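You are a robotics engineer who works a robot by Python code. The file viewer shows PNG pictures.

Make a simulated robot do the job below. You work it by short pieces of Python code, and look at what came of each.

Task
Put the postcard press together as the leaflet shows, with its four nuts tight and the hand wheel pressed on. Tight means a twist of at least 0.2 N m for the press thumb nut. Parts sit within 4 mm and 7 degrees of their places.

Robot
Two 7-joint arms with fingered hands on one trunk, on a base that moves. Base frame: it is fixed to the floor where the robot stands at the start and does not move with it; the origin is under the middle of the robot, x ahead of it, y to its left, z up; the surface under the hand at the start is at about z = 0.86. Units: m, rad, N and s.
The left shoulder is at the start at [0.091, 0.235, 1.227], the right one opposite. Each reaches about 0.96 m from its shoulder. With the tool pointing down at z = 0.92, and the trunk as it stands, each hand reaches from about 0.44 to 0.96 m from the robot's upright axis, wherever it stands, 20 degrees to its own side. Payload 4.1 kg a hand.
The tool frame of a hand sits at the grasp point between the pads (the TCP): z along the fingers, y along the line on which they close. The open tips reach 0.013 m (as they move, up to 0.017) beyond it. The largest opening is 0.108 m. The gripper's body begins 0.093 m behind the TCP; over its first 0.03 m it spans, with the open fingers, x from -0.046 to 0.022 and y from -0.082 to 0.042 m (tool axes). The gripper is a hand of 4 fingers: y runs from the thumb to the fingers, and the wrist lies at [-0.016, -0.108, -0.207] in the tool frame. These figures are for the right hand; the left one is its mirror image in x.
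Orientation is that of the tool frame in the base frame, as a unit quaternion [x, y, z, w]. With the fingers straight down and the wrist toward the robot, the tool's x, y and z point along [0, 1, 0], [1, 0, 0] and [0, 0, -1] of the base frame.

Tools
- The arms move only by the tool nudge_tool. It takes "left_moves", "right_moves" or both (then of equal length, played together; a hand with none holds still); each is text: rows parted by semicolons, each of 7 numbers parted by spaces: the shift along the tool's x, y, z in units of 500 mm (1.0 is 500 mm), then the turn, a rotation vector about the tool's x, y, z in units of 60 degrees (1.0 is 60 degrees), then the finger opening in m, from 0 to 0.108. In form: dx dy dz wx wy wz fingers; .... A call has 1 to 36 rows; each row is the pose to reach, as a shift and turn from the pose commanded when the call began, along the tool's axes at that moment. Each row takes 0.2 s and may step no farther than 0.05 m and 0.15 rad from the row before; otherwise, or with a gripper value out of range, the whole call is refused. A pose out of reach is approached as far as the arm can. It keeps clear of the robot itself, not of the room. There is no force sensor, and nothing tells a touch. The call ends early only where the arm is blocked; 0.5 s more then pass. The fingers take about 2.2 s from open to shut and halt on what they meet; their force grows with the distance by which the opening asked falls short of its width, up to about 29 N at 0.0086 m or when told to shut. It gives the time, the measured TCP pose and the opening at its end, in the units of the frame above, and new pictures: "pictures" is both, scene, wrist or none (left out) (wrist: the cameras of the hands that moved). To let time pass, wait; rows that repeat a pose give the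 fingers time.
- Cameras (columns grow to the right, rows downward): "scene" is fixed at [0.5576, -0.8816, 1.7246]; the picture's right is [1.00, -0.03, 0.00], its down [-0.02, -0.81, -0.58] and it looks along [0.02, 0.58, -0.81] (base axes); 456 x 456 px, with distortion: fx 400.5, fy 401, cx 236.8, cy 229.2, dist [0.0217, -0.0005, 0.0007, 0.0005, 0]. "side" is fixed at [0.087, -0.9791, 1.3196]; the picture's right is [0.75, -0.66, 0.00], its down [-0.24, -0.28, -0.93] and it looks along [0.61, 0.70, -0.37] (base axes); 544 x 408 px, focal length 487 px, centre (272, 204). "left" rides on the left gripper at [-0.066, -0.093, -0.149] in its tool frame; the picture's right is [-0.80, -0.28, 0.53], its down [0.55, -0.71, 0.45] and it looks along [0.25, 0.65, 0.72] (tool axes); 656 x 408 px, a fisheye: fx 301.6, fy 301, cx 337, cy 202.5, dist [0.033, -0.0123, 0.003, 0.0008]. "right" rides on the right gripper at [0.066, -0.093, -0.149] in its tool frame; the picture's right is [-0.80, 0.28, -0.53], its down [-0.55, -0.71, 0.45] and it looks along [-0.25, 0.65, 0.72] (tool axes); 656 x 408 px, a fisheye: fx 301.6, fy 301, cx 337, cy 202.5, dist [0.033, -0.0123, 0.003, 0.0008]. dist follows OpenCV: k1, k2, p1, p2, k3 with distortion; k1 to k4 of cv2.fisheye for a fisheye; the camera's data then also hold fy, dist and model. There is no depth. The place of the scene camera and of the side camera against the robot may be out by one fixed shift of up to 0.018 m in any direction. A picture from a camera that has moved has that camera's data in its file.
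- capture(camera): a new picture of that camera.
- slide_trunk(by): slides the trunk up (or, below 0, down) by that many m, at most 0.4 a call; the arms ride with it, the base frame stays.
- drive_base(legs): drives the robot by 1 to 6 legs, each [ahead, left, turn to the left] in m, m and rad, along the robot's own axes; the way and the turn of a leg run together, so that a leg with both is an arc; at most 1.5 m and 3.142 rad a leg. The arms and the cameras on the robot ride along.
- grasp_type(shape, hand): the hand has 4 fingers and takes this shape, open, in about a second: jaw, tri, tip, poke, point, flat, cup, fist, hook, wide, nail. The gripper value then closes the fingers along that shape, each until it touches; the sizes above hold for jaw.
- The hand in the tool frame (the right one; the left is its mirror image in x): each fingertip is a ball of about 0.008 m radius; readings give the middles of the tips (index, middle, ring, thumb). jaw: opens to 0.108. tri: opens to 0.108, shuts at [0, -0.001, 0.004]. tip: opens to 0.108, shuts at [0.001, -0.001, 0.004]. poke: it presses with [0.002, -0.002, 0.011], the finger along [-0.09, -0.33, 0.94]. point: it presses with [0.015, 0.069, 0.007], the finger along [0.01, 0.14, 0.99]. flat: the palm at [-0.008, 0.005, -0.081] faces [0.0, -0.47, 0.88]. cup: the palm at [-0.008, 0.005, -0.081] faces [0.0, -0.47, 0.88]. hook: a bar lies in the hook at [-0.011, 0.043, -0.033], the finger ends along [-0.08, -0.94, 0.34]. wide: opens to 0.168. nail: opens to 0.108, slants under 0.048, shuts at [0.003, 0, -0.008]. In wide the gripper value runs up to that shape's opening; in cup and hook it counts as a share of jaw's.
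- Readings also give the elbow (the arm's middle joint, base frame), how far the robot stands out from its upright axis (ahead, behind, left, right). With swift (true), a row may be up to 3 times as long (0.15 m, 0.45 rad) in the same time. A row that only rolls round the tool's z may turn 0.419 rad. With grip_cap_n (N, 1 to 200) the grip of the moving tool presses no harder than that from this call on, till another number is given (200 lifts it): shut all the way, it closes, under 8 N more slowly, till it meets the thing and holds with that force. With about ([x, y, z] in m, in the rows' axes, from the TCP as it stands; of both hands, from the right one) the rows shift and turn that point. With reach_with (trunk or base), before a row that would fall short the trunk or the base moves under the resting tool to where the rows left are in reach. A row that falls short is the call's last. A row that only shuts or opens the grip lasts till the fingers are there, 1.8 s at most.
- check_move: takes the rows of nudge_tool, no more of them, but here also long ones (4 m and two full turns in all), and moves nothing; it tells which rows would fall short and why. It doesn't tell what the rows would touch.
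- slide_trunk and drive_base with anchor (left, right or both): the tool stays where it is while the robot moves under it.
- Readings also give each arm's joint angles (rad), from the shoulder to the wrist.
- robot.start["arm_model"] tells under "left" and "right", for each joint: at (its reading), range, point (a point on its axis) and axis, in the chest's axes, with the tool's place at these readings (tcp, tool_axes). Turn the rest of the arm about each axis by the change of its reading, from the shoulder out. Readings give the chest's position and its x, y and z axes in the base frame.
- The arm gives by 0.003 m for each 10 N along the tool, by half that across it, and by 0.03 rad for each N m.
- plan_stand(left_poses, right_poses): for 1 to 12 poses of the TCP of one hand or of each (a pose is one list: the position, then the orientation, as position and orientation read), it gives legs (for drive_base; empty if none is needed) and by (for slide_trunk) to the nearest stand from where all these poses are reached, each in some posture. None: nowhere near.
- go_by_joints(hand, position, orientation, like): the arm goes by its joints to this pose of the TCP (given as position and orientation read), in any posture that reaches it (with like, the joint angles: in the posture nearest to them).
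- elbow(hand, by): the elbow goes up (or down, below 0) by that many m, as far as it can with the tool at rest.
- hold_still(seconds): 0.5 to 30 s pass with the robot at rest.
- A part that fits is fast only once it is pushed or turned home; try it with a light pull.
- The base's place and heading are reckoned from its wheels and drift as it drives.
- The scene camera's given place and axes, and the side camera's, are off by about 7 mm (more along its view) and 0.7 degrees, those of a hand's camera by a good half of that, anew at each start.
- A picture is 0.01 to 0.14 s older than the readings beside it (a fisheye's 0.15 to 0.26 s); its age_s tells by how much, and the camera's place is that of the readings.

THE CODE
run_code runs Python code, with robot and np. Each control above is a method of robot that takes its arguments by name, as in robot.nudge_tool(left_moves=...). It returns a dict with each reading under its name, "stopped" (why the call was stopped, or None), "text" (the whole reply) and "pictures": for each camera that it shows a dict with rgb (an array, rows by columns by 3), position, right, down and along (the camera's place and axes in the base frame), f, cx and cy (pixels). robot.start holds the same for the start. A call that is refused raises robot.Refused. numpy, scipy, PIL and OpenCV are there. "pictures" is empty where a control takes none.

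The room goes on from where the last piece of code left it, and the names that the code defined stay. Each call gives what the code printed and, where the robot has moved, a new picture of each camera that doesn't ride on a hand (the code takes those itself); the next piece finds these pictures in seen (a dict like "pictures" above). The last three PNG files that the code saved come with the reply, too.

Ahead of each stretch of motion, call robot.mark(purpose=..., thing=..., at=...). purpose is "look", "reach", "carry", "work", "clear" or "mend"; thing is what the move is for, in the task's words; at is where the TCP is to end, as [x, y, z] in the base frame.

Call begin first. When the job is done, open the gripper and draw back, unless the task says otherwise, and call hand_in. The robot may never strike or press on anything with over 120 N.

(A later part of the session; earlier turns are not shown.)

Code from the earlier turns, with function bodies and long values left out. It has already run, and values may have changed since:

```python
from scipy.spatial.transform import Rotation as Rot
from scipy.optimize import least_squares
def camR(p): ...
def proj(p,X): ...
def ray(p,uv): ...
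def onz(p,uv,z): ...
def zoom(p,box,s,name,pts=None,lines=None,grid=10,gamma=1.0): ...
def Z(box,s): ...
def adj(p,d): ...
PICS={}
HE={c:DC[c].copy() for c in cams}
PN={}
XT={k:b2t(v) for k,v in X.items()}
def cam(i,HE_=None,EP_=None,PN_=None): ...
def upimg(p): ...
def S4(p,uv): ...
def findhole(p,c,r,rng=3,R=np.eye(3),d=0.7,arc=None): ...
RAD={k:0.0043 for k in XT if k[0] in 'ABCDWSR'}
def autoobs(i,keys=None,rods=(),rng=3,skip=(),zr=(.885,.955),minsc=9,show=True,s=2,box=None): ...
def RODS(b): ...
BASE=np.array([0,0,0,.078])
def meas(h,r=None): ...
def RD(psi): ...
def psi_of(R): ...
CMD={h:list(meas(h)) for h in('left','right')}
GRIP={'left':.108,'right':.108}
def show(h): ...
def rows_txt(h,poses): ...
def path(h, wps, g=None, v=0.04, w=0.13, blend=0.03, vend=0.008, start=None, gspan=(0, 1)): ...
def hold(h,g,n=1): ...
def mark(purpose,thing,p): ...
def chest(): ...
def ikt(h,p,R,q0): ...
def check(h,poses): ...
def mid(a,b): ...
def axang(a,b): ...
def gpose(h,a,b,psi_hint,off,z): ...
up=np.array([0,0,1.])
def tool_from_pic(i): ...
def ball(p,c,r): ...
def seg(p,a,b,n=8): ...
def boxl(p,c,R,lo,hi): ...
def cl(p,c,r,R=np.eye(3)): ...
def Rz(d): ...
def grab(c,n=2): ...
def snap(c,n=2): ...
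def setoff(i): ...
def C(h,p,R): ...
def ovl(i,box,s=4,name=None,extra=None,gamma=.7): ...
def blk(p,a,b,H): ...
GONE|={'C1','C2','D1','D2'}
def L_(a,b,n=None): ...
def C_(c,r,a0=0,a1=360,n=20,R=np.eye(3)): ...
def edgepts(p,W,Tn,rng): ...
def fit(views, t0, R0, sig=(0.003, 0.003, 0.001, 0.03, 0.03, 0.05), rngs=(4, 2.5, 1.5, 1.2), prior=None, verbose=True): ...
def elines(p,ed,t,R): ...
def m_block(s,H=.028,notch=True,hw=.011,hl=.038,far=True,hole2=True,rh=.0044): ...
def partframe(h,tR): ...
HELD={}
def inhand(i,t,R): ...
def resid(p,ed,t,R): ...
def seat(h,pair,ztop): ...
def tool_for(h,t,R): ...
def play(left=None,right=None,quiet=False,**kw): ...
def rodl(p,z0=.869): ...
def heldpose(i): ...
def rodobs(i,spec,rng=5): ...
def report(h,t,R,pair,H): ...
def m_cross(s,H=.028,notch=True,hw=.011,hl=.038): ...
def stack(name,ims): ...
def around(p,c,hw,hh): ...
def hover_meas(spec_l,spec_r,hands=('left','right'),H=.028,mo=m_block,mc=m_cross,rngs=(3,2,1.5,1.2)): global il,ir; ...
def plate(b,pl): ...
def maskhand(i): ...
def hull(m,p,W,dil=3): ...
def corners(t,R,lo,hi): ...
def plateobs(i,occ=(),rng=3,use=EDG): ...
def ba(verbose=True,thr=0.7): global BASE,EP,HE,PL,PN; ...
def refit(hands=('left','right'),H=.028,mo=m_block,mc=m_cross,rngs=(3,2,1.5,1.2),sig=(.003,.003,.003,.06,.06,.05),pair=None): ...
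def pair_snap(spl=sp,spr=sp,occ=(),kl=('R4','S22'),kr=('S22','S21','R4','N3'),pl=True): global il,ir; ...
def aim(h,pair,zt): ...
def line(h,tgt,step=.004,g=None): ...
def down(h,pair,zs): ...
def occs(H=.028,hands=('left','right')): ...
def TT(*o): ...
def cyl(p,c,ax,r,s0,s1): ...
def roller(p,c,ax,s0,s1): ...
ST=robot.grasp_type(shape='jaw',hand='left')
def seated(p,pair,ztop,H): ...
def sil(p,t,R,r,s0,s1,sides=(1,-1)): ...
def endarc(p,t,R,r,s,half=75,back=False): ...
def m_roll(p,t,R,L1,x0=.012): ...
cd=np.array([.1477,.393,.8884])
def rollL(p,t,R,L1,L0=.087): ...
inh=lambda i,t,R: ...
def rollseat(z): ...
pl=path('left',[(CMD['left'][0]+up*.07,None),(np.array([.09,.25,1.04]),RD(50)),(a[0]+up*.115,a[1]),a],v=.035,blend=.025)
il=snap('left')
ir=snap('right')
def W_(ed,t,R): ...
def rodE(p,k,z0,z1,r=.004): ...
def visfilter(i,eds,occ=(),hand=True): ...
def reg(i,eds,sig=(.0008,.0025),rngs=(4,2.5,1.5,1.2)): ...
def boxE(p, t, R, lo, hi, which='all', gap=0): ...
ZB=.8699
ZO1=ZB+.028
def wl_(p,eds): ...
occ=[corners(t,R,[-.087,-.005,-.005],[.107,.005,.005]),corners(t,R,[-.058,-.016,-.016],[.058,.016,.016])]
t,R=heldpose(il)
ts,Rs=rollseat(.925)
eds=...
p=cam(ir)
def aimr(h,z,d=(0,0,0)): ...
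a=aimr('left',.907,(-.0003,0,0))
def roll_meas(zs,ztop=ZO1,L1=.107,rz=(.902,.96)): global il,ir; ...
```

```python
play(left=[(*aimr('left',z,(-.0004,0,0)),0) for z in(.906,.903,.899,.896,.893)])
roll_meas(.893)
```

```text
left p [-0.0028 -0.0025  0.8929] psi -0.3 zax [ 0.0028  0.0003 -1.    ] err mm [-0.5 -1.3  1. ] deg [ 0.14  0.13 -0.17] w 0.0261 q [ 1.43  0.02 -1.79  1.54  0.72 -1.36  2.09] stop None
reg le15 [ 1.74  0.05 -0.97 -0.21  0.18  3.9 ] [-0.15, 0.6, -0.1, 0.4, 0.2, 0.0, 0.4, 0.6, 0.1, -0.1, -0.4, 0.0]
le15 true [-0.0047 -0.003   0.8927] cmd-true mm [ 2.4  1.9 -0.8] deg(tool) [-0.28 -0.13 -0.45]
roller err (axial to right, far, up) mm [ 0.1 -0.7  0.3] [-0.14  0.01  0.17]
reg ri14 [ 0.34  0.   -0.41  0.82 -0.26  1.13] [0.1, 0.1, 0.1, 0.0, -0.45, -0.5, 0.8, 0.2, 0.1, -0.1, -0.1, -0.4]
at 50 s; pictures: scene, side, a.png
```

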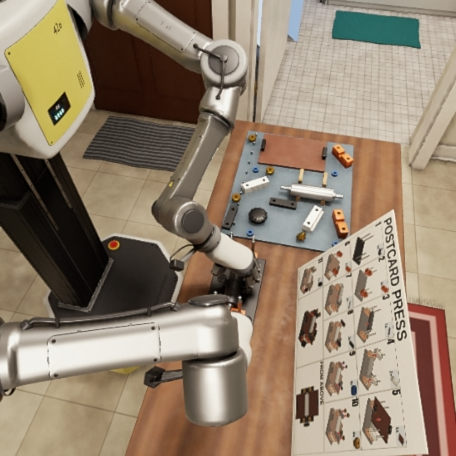

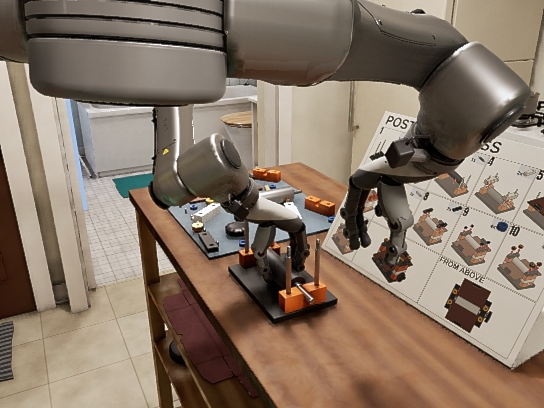

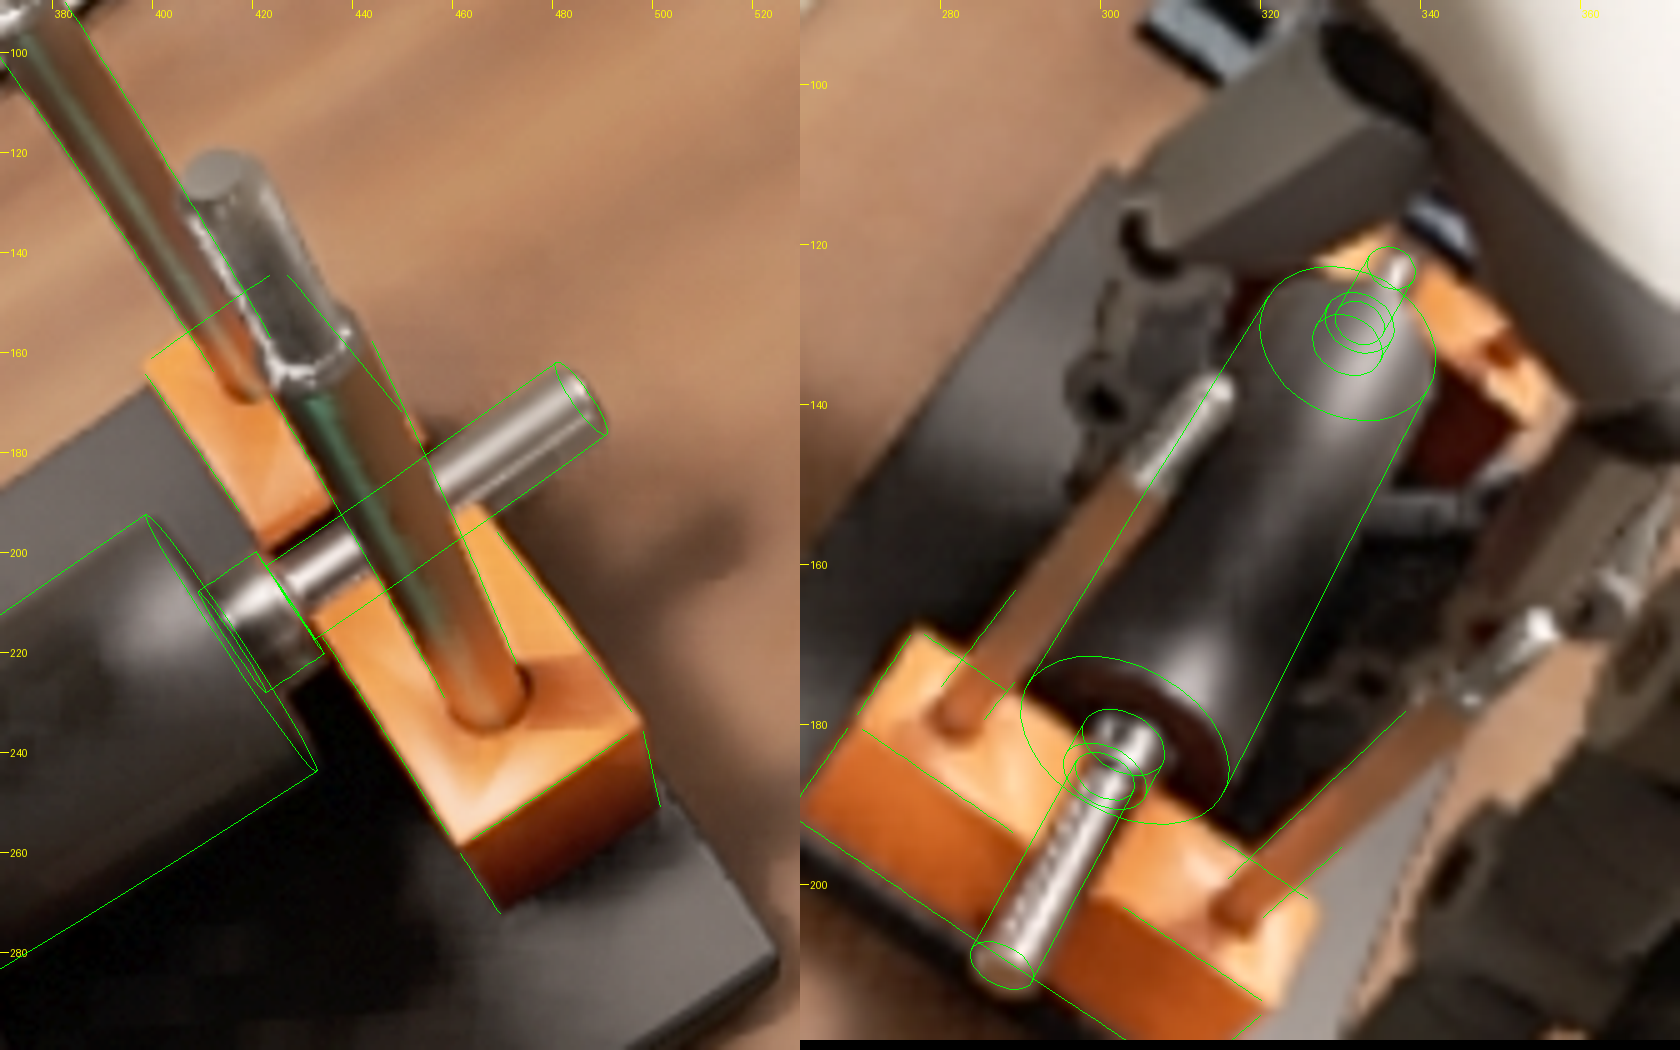

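```python
p=cam('le3'); z3=Z((290,110),5); c=mid('W11','W12'); Rw=Rz(axang('W12','W11')); print(c,axang('W12','W11'),axang('W22','W21'),mid('W21','W22'))
def onplane(p,uv,c,R,ax,val):
    d=R.T@ray(p,uv)[0]; o=R.T@(p['position']-c); return o+d*(val-o[ax])/d[ax]
for nm_,xy in(('top L',(677,201)),('inner L',(697,234)),('fl top L',(683,263)),('fl bot L',(688,278))): print(nm_,onplane(p,z3(*xy),c,Rw,0,.038)*1000)
for nm_,xy in(('top R',(1143,296)),('inner R',(1135,325)),('fl top R',(1131,362)),('fl bot R',(1130,380))): print(nm_,onplane(p,z3(*xy),c,Rw,0,-.038)*1000)
for xy in((900,243),(900,272)): print(onplane(p,z3(*xy),c,Rw,1,.011)*1000)
ims=[]
for i,k,s in(('ri0',('W12','W11'),12),('ri1',('W22','W21'),12),('le3',('W12','W11'),6)):
    p=cam(i); c=mid(*k); Rw=Rz(axang(*k)+(180 if k[0]=='W22' else 0))
    ims.append(zoom(p,around(p,c-up*.01,int(330/s),int(330/s)),s,None,lines=boxl(p,c,Rw,[-.038,.011,-.0135],[.038,.017,-.0095]),gamma=1.5))
stack('a.png',ims)
```

```text
[-0.0116  0.3329  0.8856] 35.065476335519556 70.42131346328846 [0.1592 0.2445 0.8856]
top L [38.     11.4057  1.0152]
inner L [38.     11.0309 -9.21  ]
fl top L [38.     17.0789 -9.0583]
fl bot L [ 38.      17.7779 -12.6562]
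top R [-38.       8.2428  -4.4131]
inner R [-38.      12.8124  -5.1028]
fl top R [-38.      16.0062 -10.3087]
fl bot R [-38.      17.1672 -13.6318]
[-0.9142 11.      0.5134]
[ 0.9123 11.     -8.1899]
at 50 s; pictures: a.png
```

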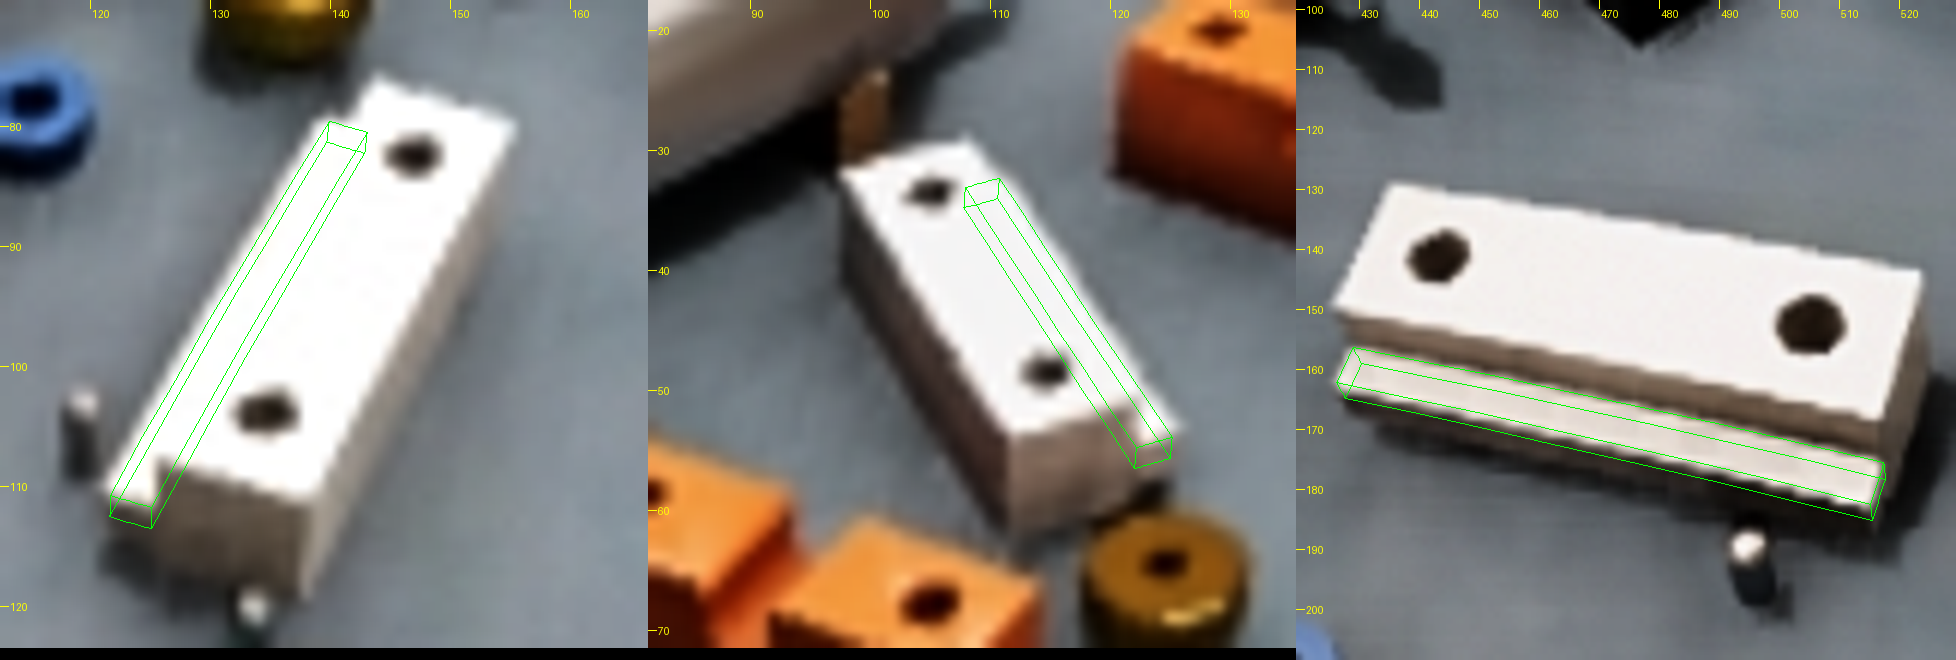

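```python
def tipsv(i,tips,box,s=10):
    p=cam(i); tp,tR=tool_from_pic(i)
    return zoom(p,box,s,None,lines=[ball(p,tp+tR@np.array(f),.0072) for j,f in enumerate(tips) if j<2],gamma=.6)
stack('a.png',[tipsv('le11',PICS['le11']['tips'],(295,195,365,260)),tipsv('ri3',[[0.0089,0.0312,0.0037],[-0.0087,0.0299,0.0044]],(320,195,390,260))])
stack('b.png',[tipsv('le0',robot.start['left_fingertips'],(280,165,350,230)),tipsv('ri11',PICS['ri11']['tips'],(320,195,390,260))])
print(PICS['le11']['tips'],PICS['ri11']['tips'])
```

```text
[[-0.0083  0.0306  0.0038]
 [ 0.01    0.0322  0.0041]
 [ 0.0269  0.032  -0.0002]
 [ 0.0031 -0.0317  0.0031]] [[ 0.0087  0.0274  0.0055]
 [-0.0098  0.0288  0.004 ]
 [-0.0273 -0.0084 -0.0603]
 [-0.0019 -0.0284  0.003 ]]
at 50 s; pictures: a.png, b.png
```

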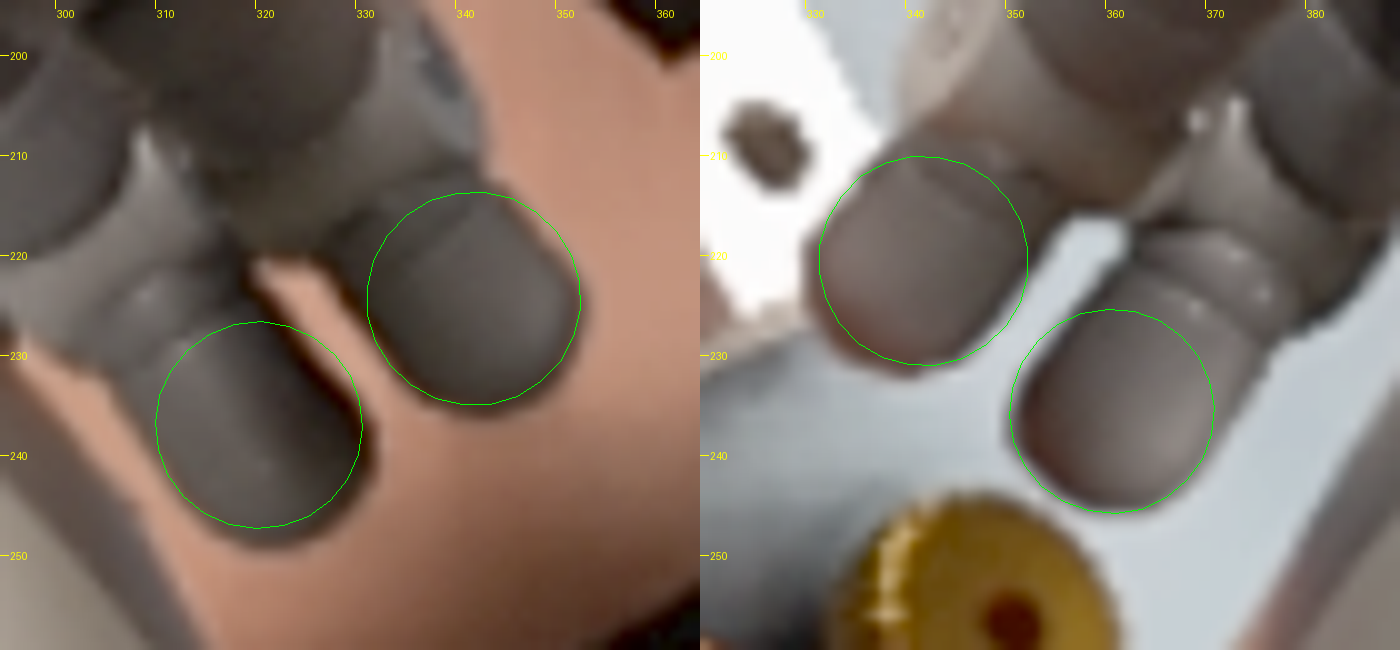

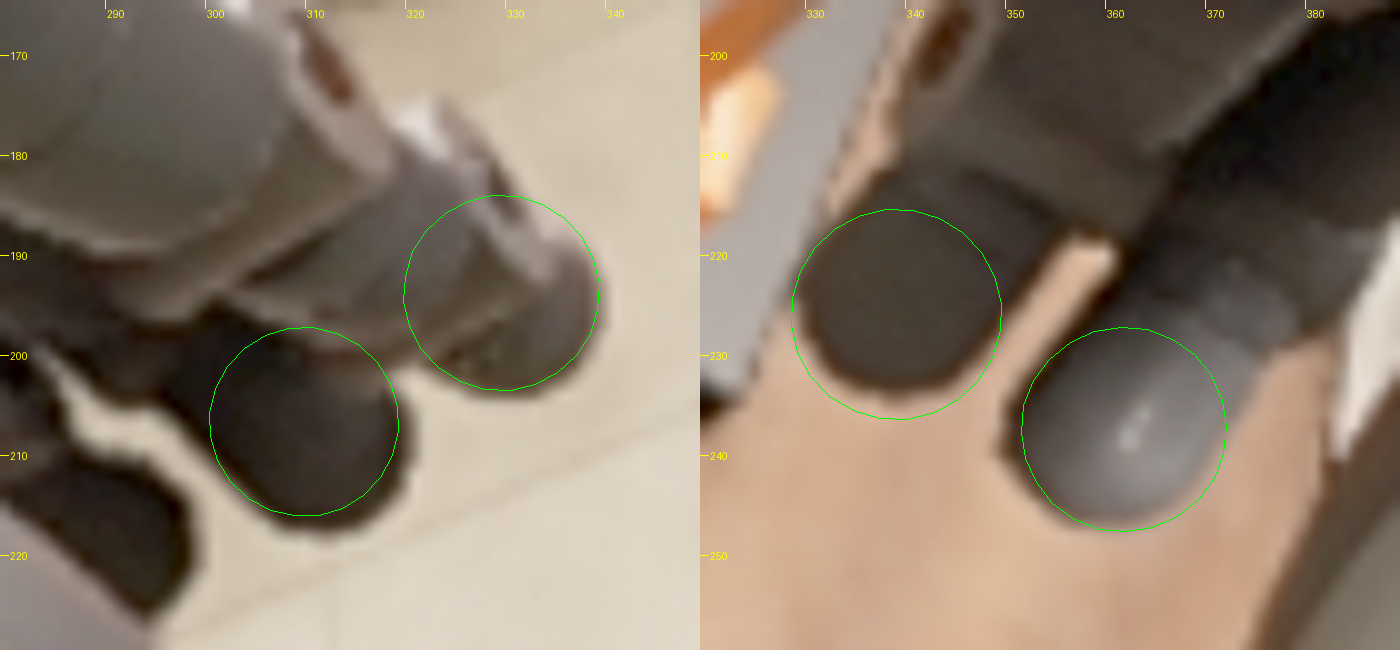

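```python
mark('clear','lower roller',CMD['left'][0]+up*.12)
play(left=hold('left',.05),grip_cap_n=200,quiet=True)
play(left=path('left',[(CMD['left'][0]+up*.125,None)]),quiet=True)
def gwhite(a,b,psi_hint,side,z,off=.019,h='left'):
    p,R=gpose(h,a,b,psi_hint,off,z); return p+R[:,1]*.003*side,R
g=gwhite('W21','W22',-20,1,.8795); print(g[0],psi_of(g[1]))
mark('reach','white guide rail for the left rods',g[0])
ST=robot.grasp_type(shape='tri',hand='left'); GRIP['left']=.108
pl=path('left',[(np.array([.10,.17,1.03]),RD(-12)),(g[0]+up*.09,g[1]),(g[0]+up*.032,None)],g=.037,gspan=(0,.7))
play(left=pl); il=snap('left'); ir=snap('right')
def regholes(i,keys,rng=4,extra=()):
    p=cam(i); H,W=p['rgb'].shape[:2]; m=maskhand(i); obs=[]
    for k in keys:
        if k in GONE: continue
        u=proj(p,XT[k])[0]
        if not(8<u[0]<W-8 and 8<u[1]<H-8) or np.hypot(u[0]-p['cx'],u[1]-p['cy'])>330 or m[int(u[1]),int(u[0])]: continue
        uv,sc,b=findhole(p,XT[k],RAD[k],rng)
        if sc>10: obs.append((k,uv))
    a=PICS[i]
    def f(d):
        q=adj(a['p'],HE[a['cam']]+d); return np.r_[((proj(q,np.array([XT[k] for k,u in obs]))-np.array([u for k,u in obs]))/.25).ravel(),d[:3]/.0008,d[3:]/.0025]
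    s=least_squares(f,np.zeros(6),loss='soft_l1',f_scale=2,x_scale=.001); PN[i]=s.x
    print('regholes',i,(s.x*1000).round(2),{k:round(float(np.hypot(*e)*.25),1) for (k,u),e in zip(obs,s.fun[:-6].reshape(-1,2))})
regholes(il,RAD); setoff(il)
ovl(il,(260,100,600,408),4,'left.png',extra=lambda p:blk(p,XT['W21'],XT['W22'],.021),gamma=.9)
p=cam(ir); zoom(p,(255,95,365,230),8,'right.png',lines=rollL(p,*rollseat(.8925),.107),gamma=.8,grid=20)
```

```text
[0.1684 0.2614 0.8795] -19.578686536711555
left p [0.1672 0.2608 0.9131] psi -19.6 zax [-0.0043 -0.0012 -1.    ] err mm [-1.1 -0.6  1.6] deg [-0.07  0.25 -0.05] w 0.0357 q [ 1.33  0.67 -1.75  1.61  0.66 -0.76  1.42] stop None
regholes le16 [ 0.06  0.62 -0.43 -1.56  0.32 -0.19] {'A2': 0.1, 'B2': 0.2, 'R3': 0.2, 'R2': 0.1}
le16 true [0.1663 0.2596 0.9122] cmd-true mm [ 2.   1.8 -0.7] deg(tool) [-0.2   0.32 -0.09]
at 57 s; pictures: scene, side, left.png, right.png
```

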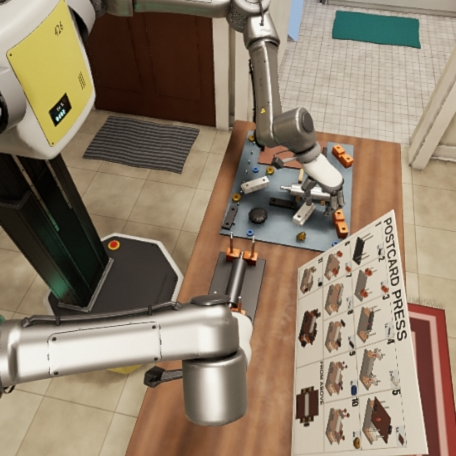

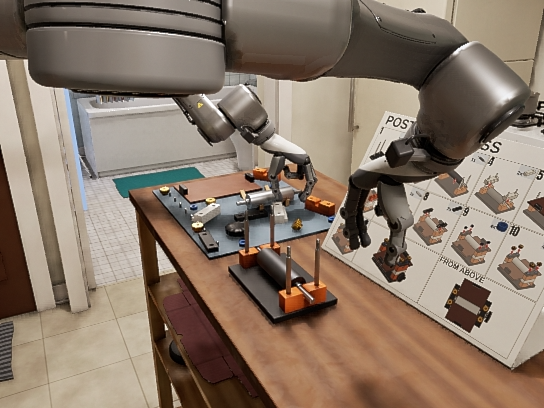

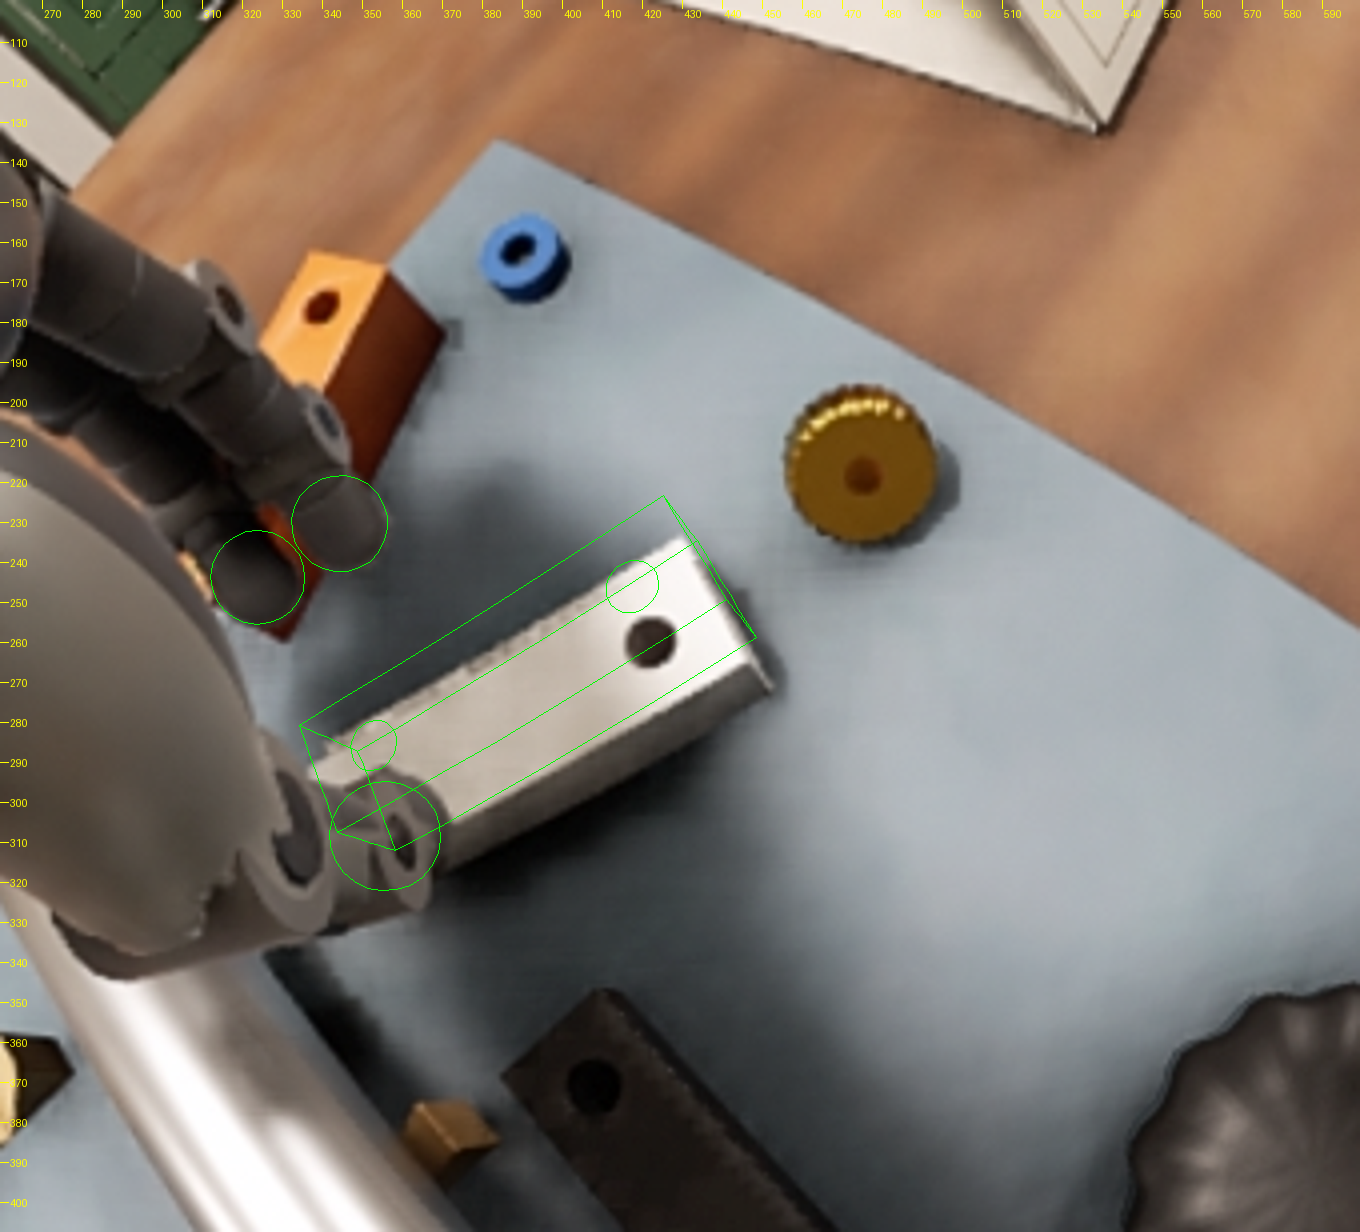

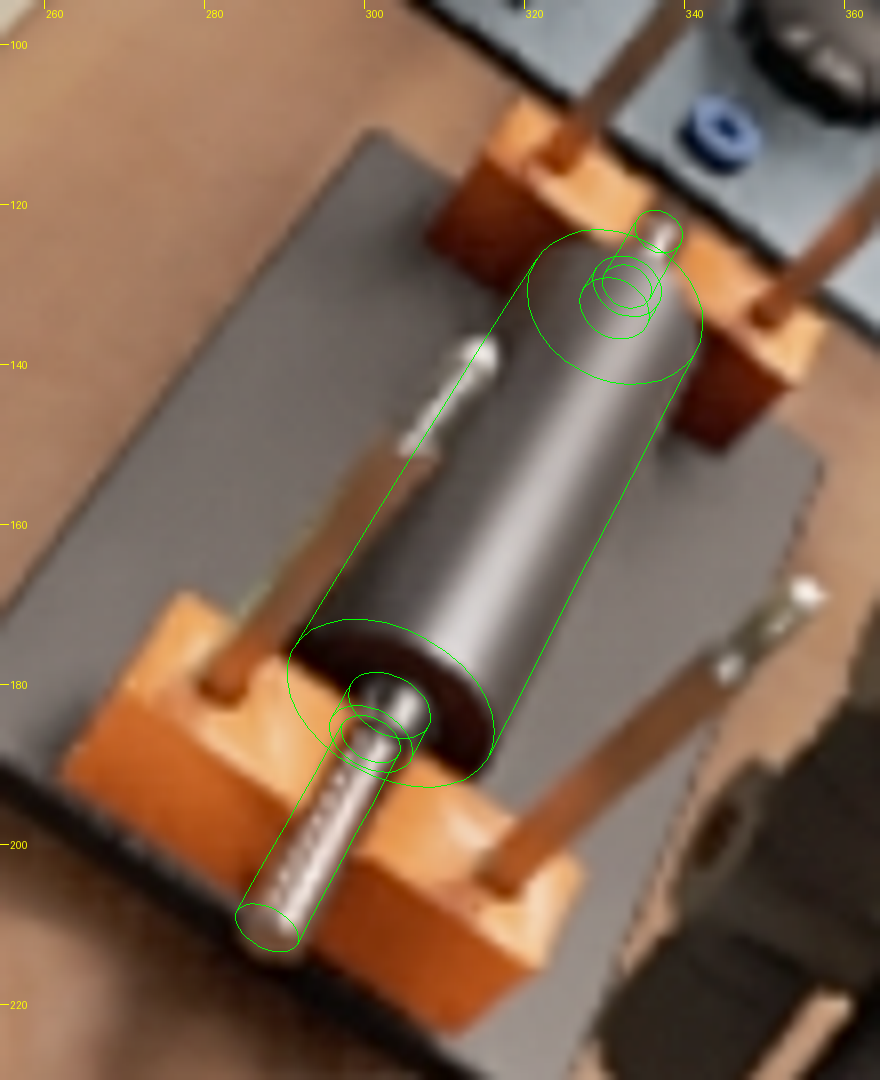

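```python
ims=[]
for i in('ri4','le4','ri10','ri11','si2'):
    p=cam(i); ims.append(zoom(p,around(p,mid('W21','W22'),40,40),4.5,None,pts=proj(p,np.array([XT[k] for k in('W21','W22','N4')])),grid=0))
stack('a.png',ims)
p=cam(il); print(onz(p,(422,260),.8856),XT['W22'],onz(p,(475.2,218),.8807),XT['N4'],onz(p,(408,370.7),.8764),XT['S11'])
```

```text
[[0.1416 0.2252 0.8856]] [0.1505 0.22   0.8856] [[0.133  0.1824 0.8807]] [0.1372 0.1776 0.8808] [[0.1016 0.2824 0.8764]] [0.1012 0.283  0.8765]
at 57 s; pictures: a.png
```

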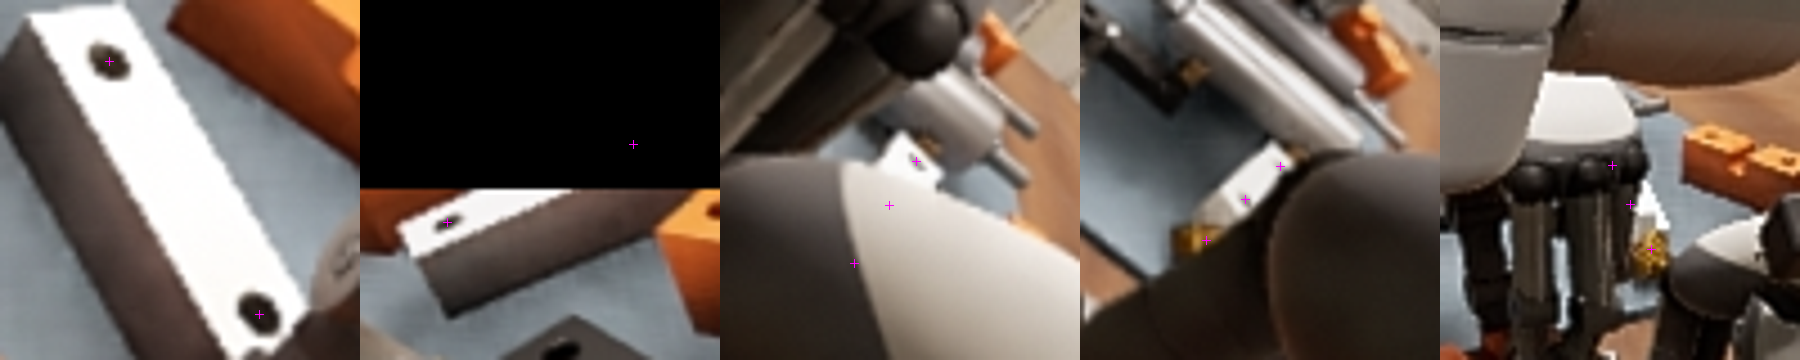

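```python
isc=snap('scene'); isd=snap('side')
pts=np.array([XT[k] for k in RAD if k not in GONE])
stack('a.png',[zoom(cam(i),(265,160,365,260),8,None,pts=proj(cam(i),pts),grid=0) for i in('sc0',isc)])
stack('b.png',[zoom(cam(i),(250,170,350,245),8,None,pts=proj(cam(i),pts),grid=0) for i in('si0','si1',)])
stack('c.png',[zoom(cam(i),(250,170,350,245),8,None,pts=proj(cam(i),pts),grid=0) for i in('si2',isd)])
```

```text
at 57 s; pictures: a.png, b.png, c.png
```

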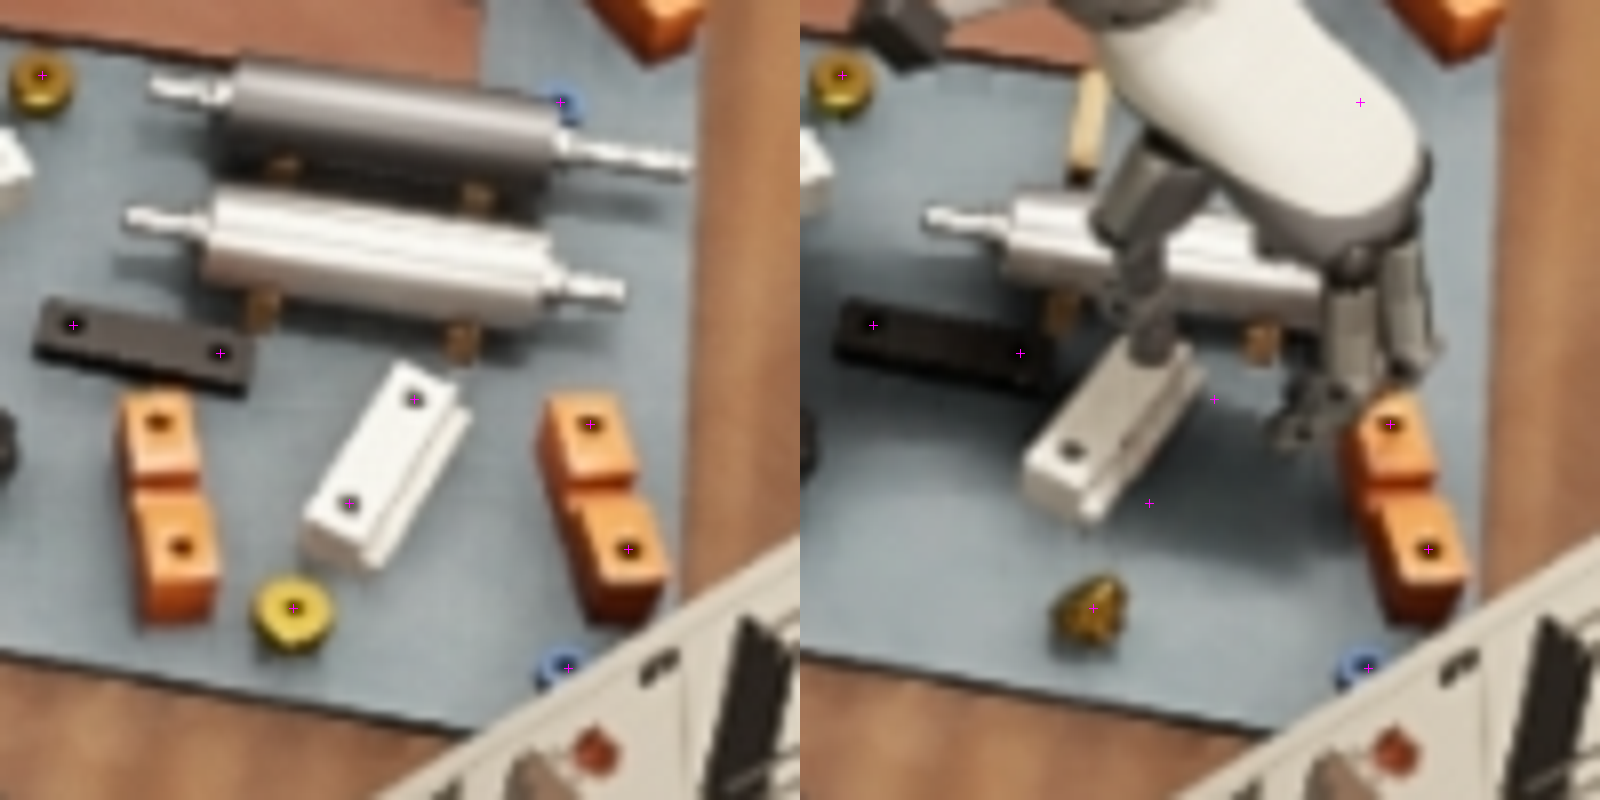

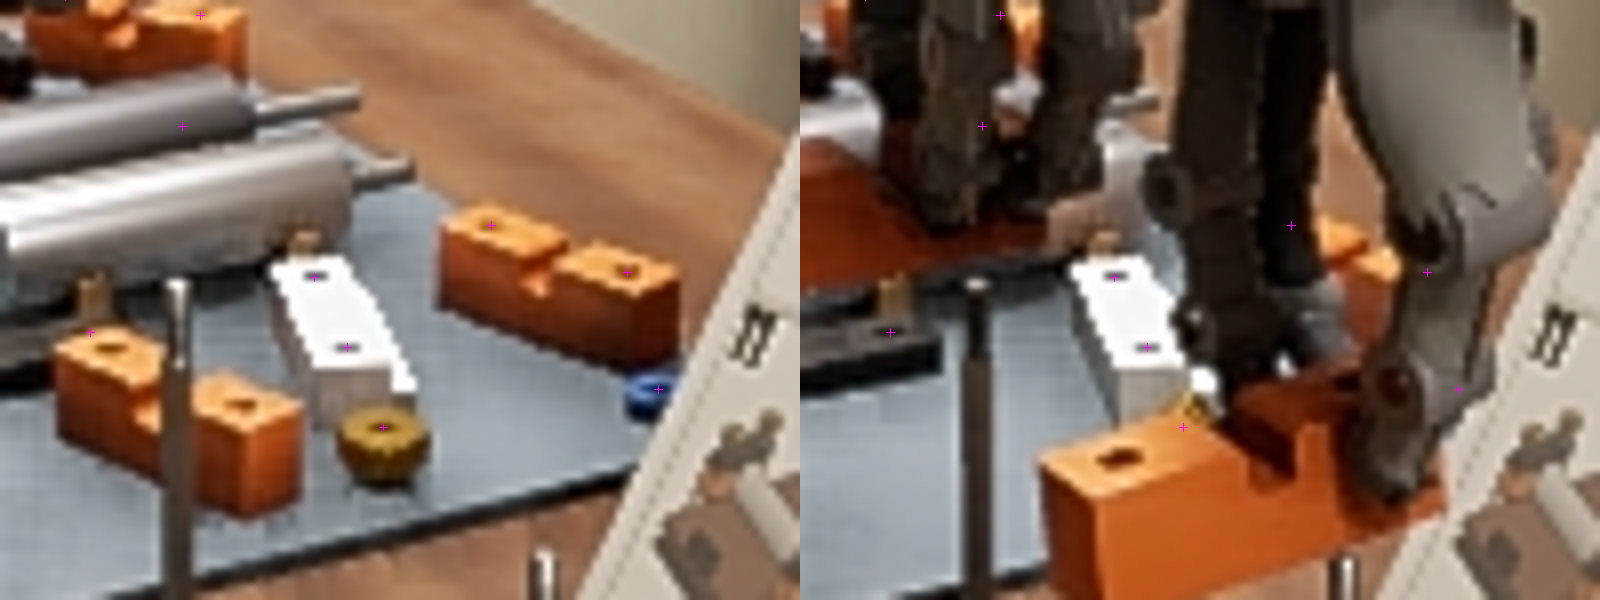

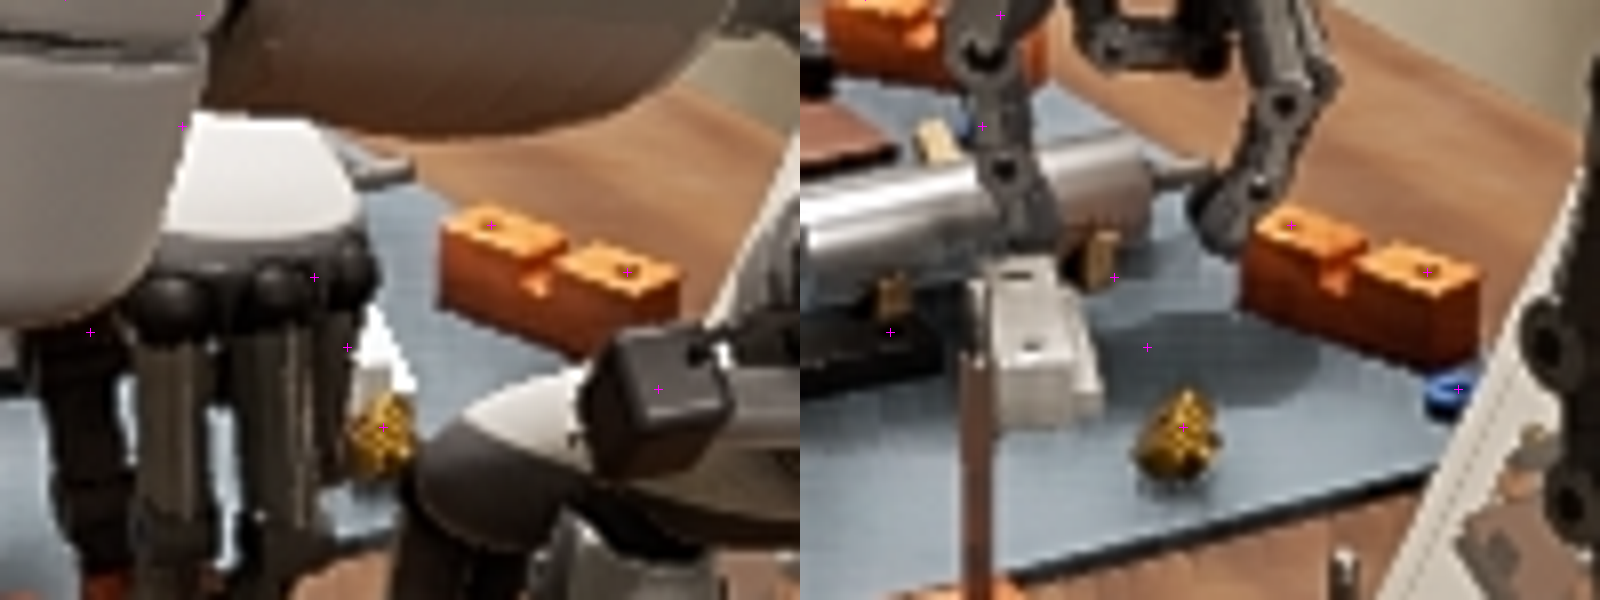

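```python
za=Z((265,160),8); zb=Z((250,170),8)
x=TT((isc,za(1073-800,449)),(isd,zb(1032-800,346)),(il,(422,260)))
print(onz(cam(isc),za(1073-800,449),.8856),onz(cam(isd),zb(1032-800,346),.8856),onz(cam(isd),zb(1016-800,272),.8856))
tp,tR=tool_from_pic(il); print([tp+tR@f for f in PICS[il]['tips']])
il2=snap('left'); print(PICS[il2]['p']['position']-PICS[il]['p']['position'],PICS[il2]['p']['age_s'])
zoom(cam(il2),(260,100,600,408),4,'left.png')
stack('b.png',[zoom(cam(isd),(260,175,320,235),14,None,grid=0),zoom(cam(isc),(280,190,340,250),14,None,grid=0)])
```

```text
[0.1256 0.2281 0.8946] [np.float64(0.98), np.float64(2.97), np.float64(15.28)]
[[0.1231 0.2378 0.8856]] [[0.1223 0.2361 0.8856]] [[0.1444 0.2864 0.8856]]
[array([0.1876, 0.2433, 0.9079]), array([0.1936, 0.2596, 0.9078]), array([0.1685, 0.2887, 0.9717]), array([0.1416, 0.2716, 0.9096])]
[0. 0. 0.] 0.214
at 57 s; pictures: left.png, b.png
```

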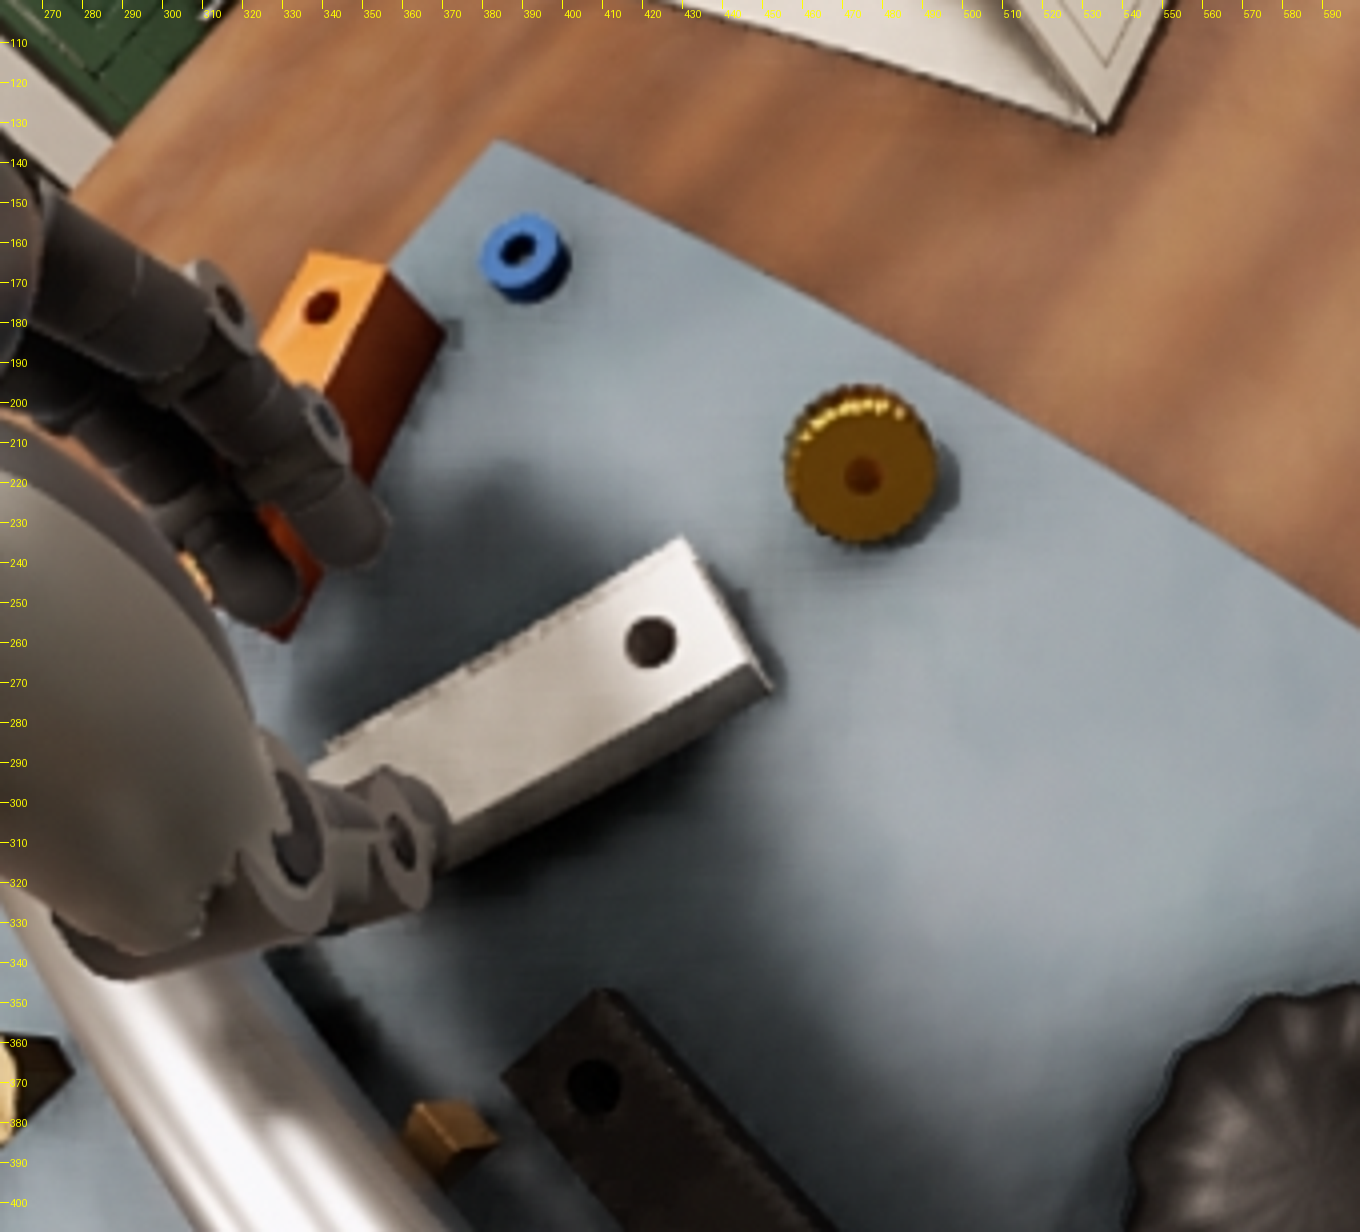

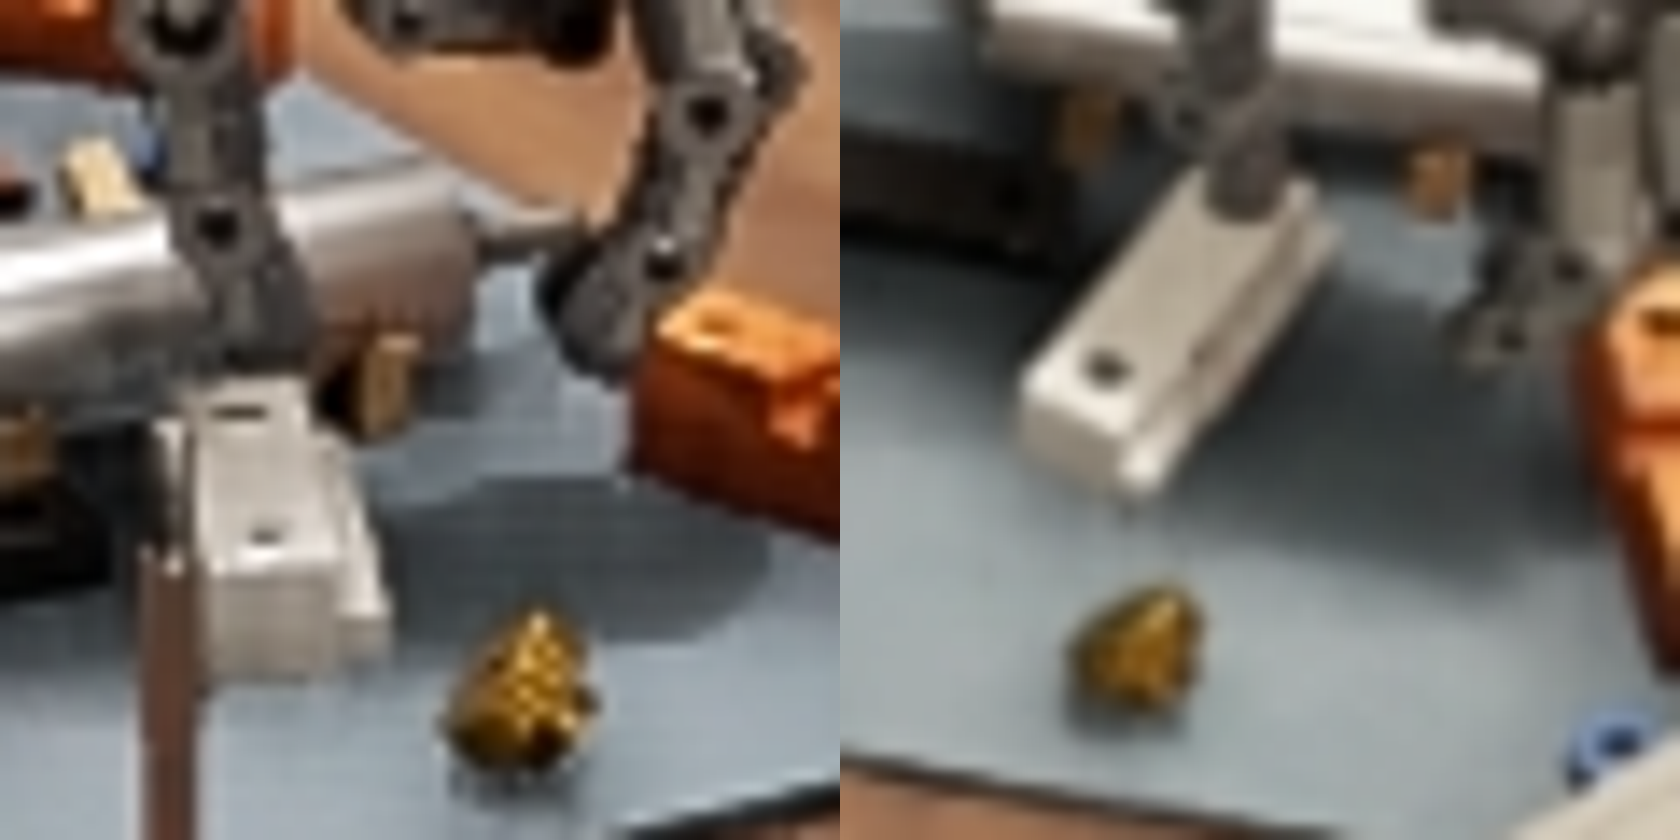

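```python
GONE|={'N4'}
a=np.array([.1227,.237,.8856]); d=np.array([.1444,.2864,.8856])-a; d/=np.linalg.norm(d); XT['W22']=a; XT['W21']=a+d*.052
g=gwhite('W21','W22',-20,1,.8795,.022); print(g[0],psi_of(g[1]))
mark('mend','white guide rail for the left rods',g[0])
t=C('left',g[0]+up*.026,g[1])
play(left=path('left',[t],g=.033,v=.02)+[(t[0],t[1],.033)])
il=snap('left'); regholes(il,['A2','B2','B1','R3','R2','S11']); setoff(il)
def m_white(s,hole2=True):
    hw=.011; hl=.038; H=.021
    return [L_([hl,-hw+.001,0],[hl,hw-.001,0]),L_([-.008,s*hw,0],[hl-.001,s*hw,0]),C_([.026,0,0],.0044),L_([-.004,s*hw,-H],[hl-.001,s*hw,-H]),L_([hl,s*hw,-.002],[hl,s*hw,-H+.002]),L_([.0,-s*hw,0],[hl-.001,-s*hw,0])]+([C_([-.026,0,0],.0044,-70-s*20,70-s*20,10)] if hole2 else [])
p=cam(il); R0=partframe('left',g[1]); ed=m_white(-1)
t,R=fit([(p,ed)],mid('W21','W22'),R0,sig=(.003,.003,.0002,.001,.001,.06),rngs=(5,3,2,1.2)); print(resid(p,ed,t,R))
ovl(il,(280,150,520,390),5,'left.png',extra=lambda p:elines(p,ed,t,R),gamma=.8)
```

```text
[0.1448 0.2797 0.8795] -23.714503521060408
left p [0.1447 0.2801 0.9065] psi -24.0 zax [ 0.0056 -0.0005 -1.    ] err mm [-2.1 -1.4  1.7] deg [-0.25 -0.01 -0.36] w 0.0335 q [ 1.32  0.74 -1.78  1.69  0.59 -0.71  1.42] stop None
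regholes le18 [-1.59 -1.77  0.03  4.01 -4.09 -3.59] {'B2': 0.1, 'R3': 0.3, 'R2': 0.1}
le18 true [0.1462 0.2786 0.9063] cmd-true mm [ 0.5  3.  -1.6] deg(tool) [ 0.44  0.33 -0.23]
fit t [0.1326 0.2606 0.8856] d mm [-0.6 -0.2  0. ] rot deg [-0.   -0.02  0.25] med 0.32 n 114 sd [0.12 0.09 0.19 0.06 0.06 0.23]
[-0.2, -0.2, 0.65, 0.4, 0.3, 0.1, 0.45]
at 58 s; pictures: scene, side, left.png
```

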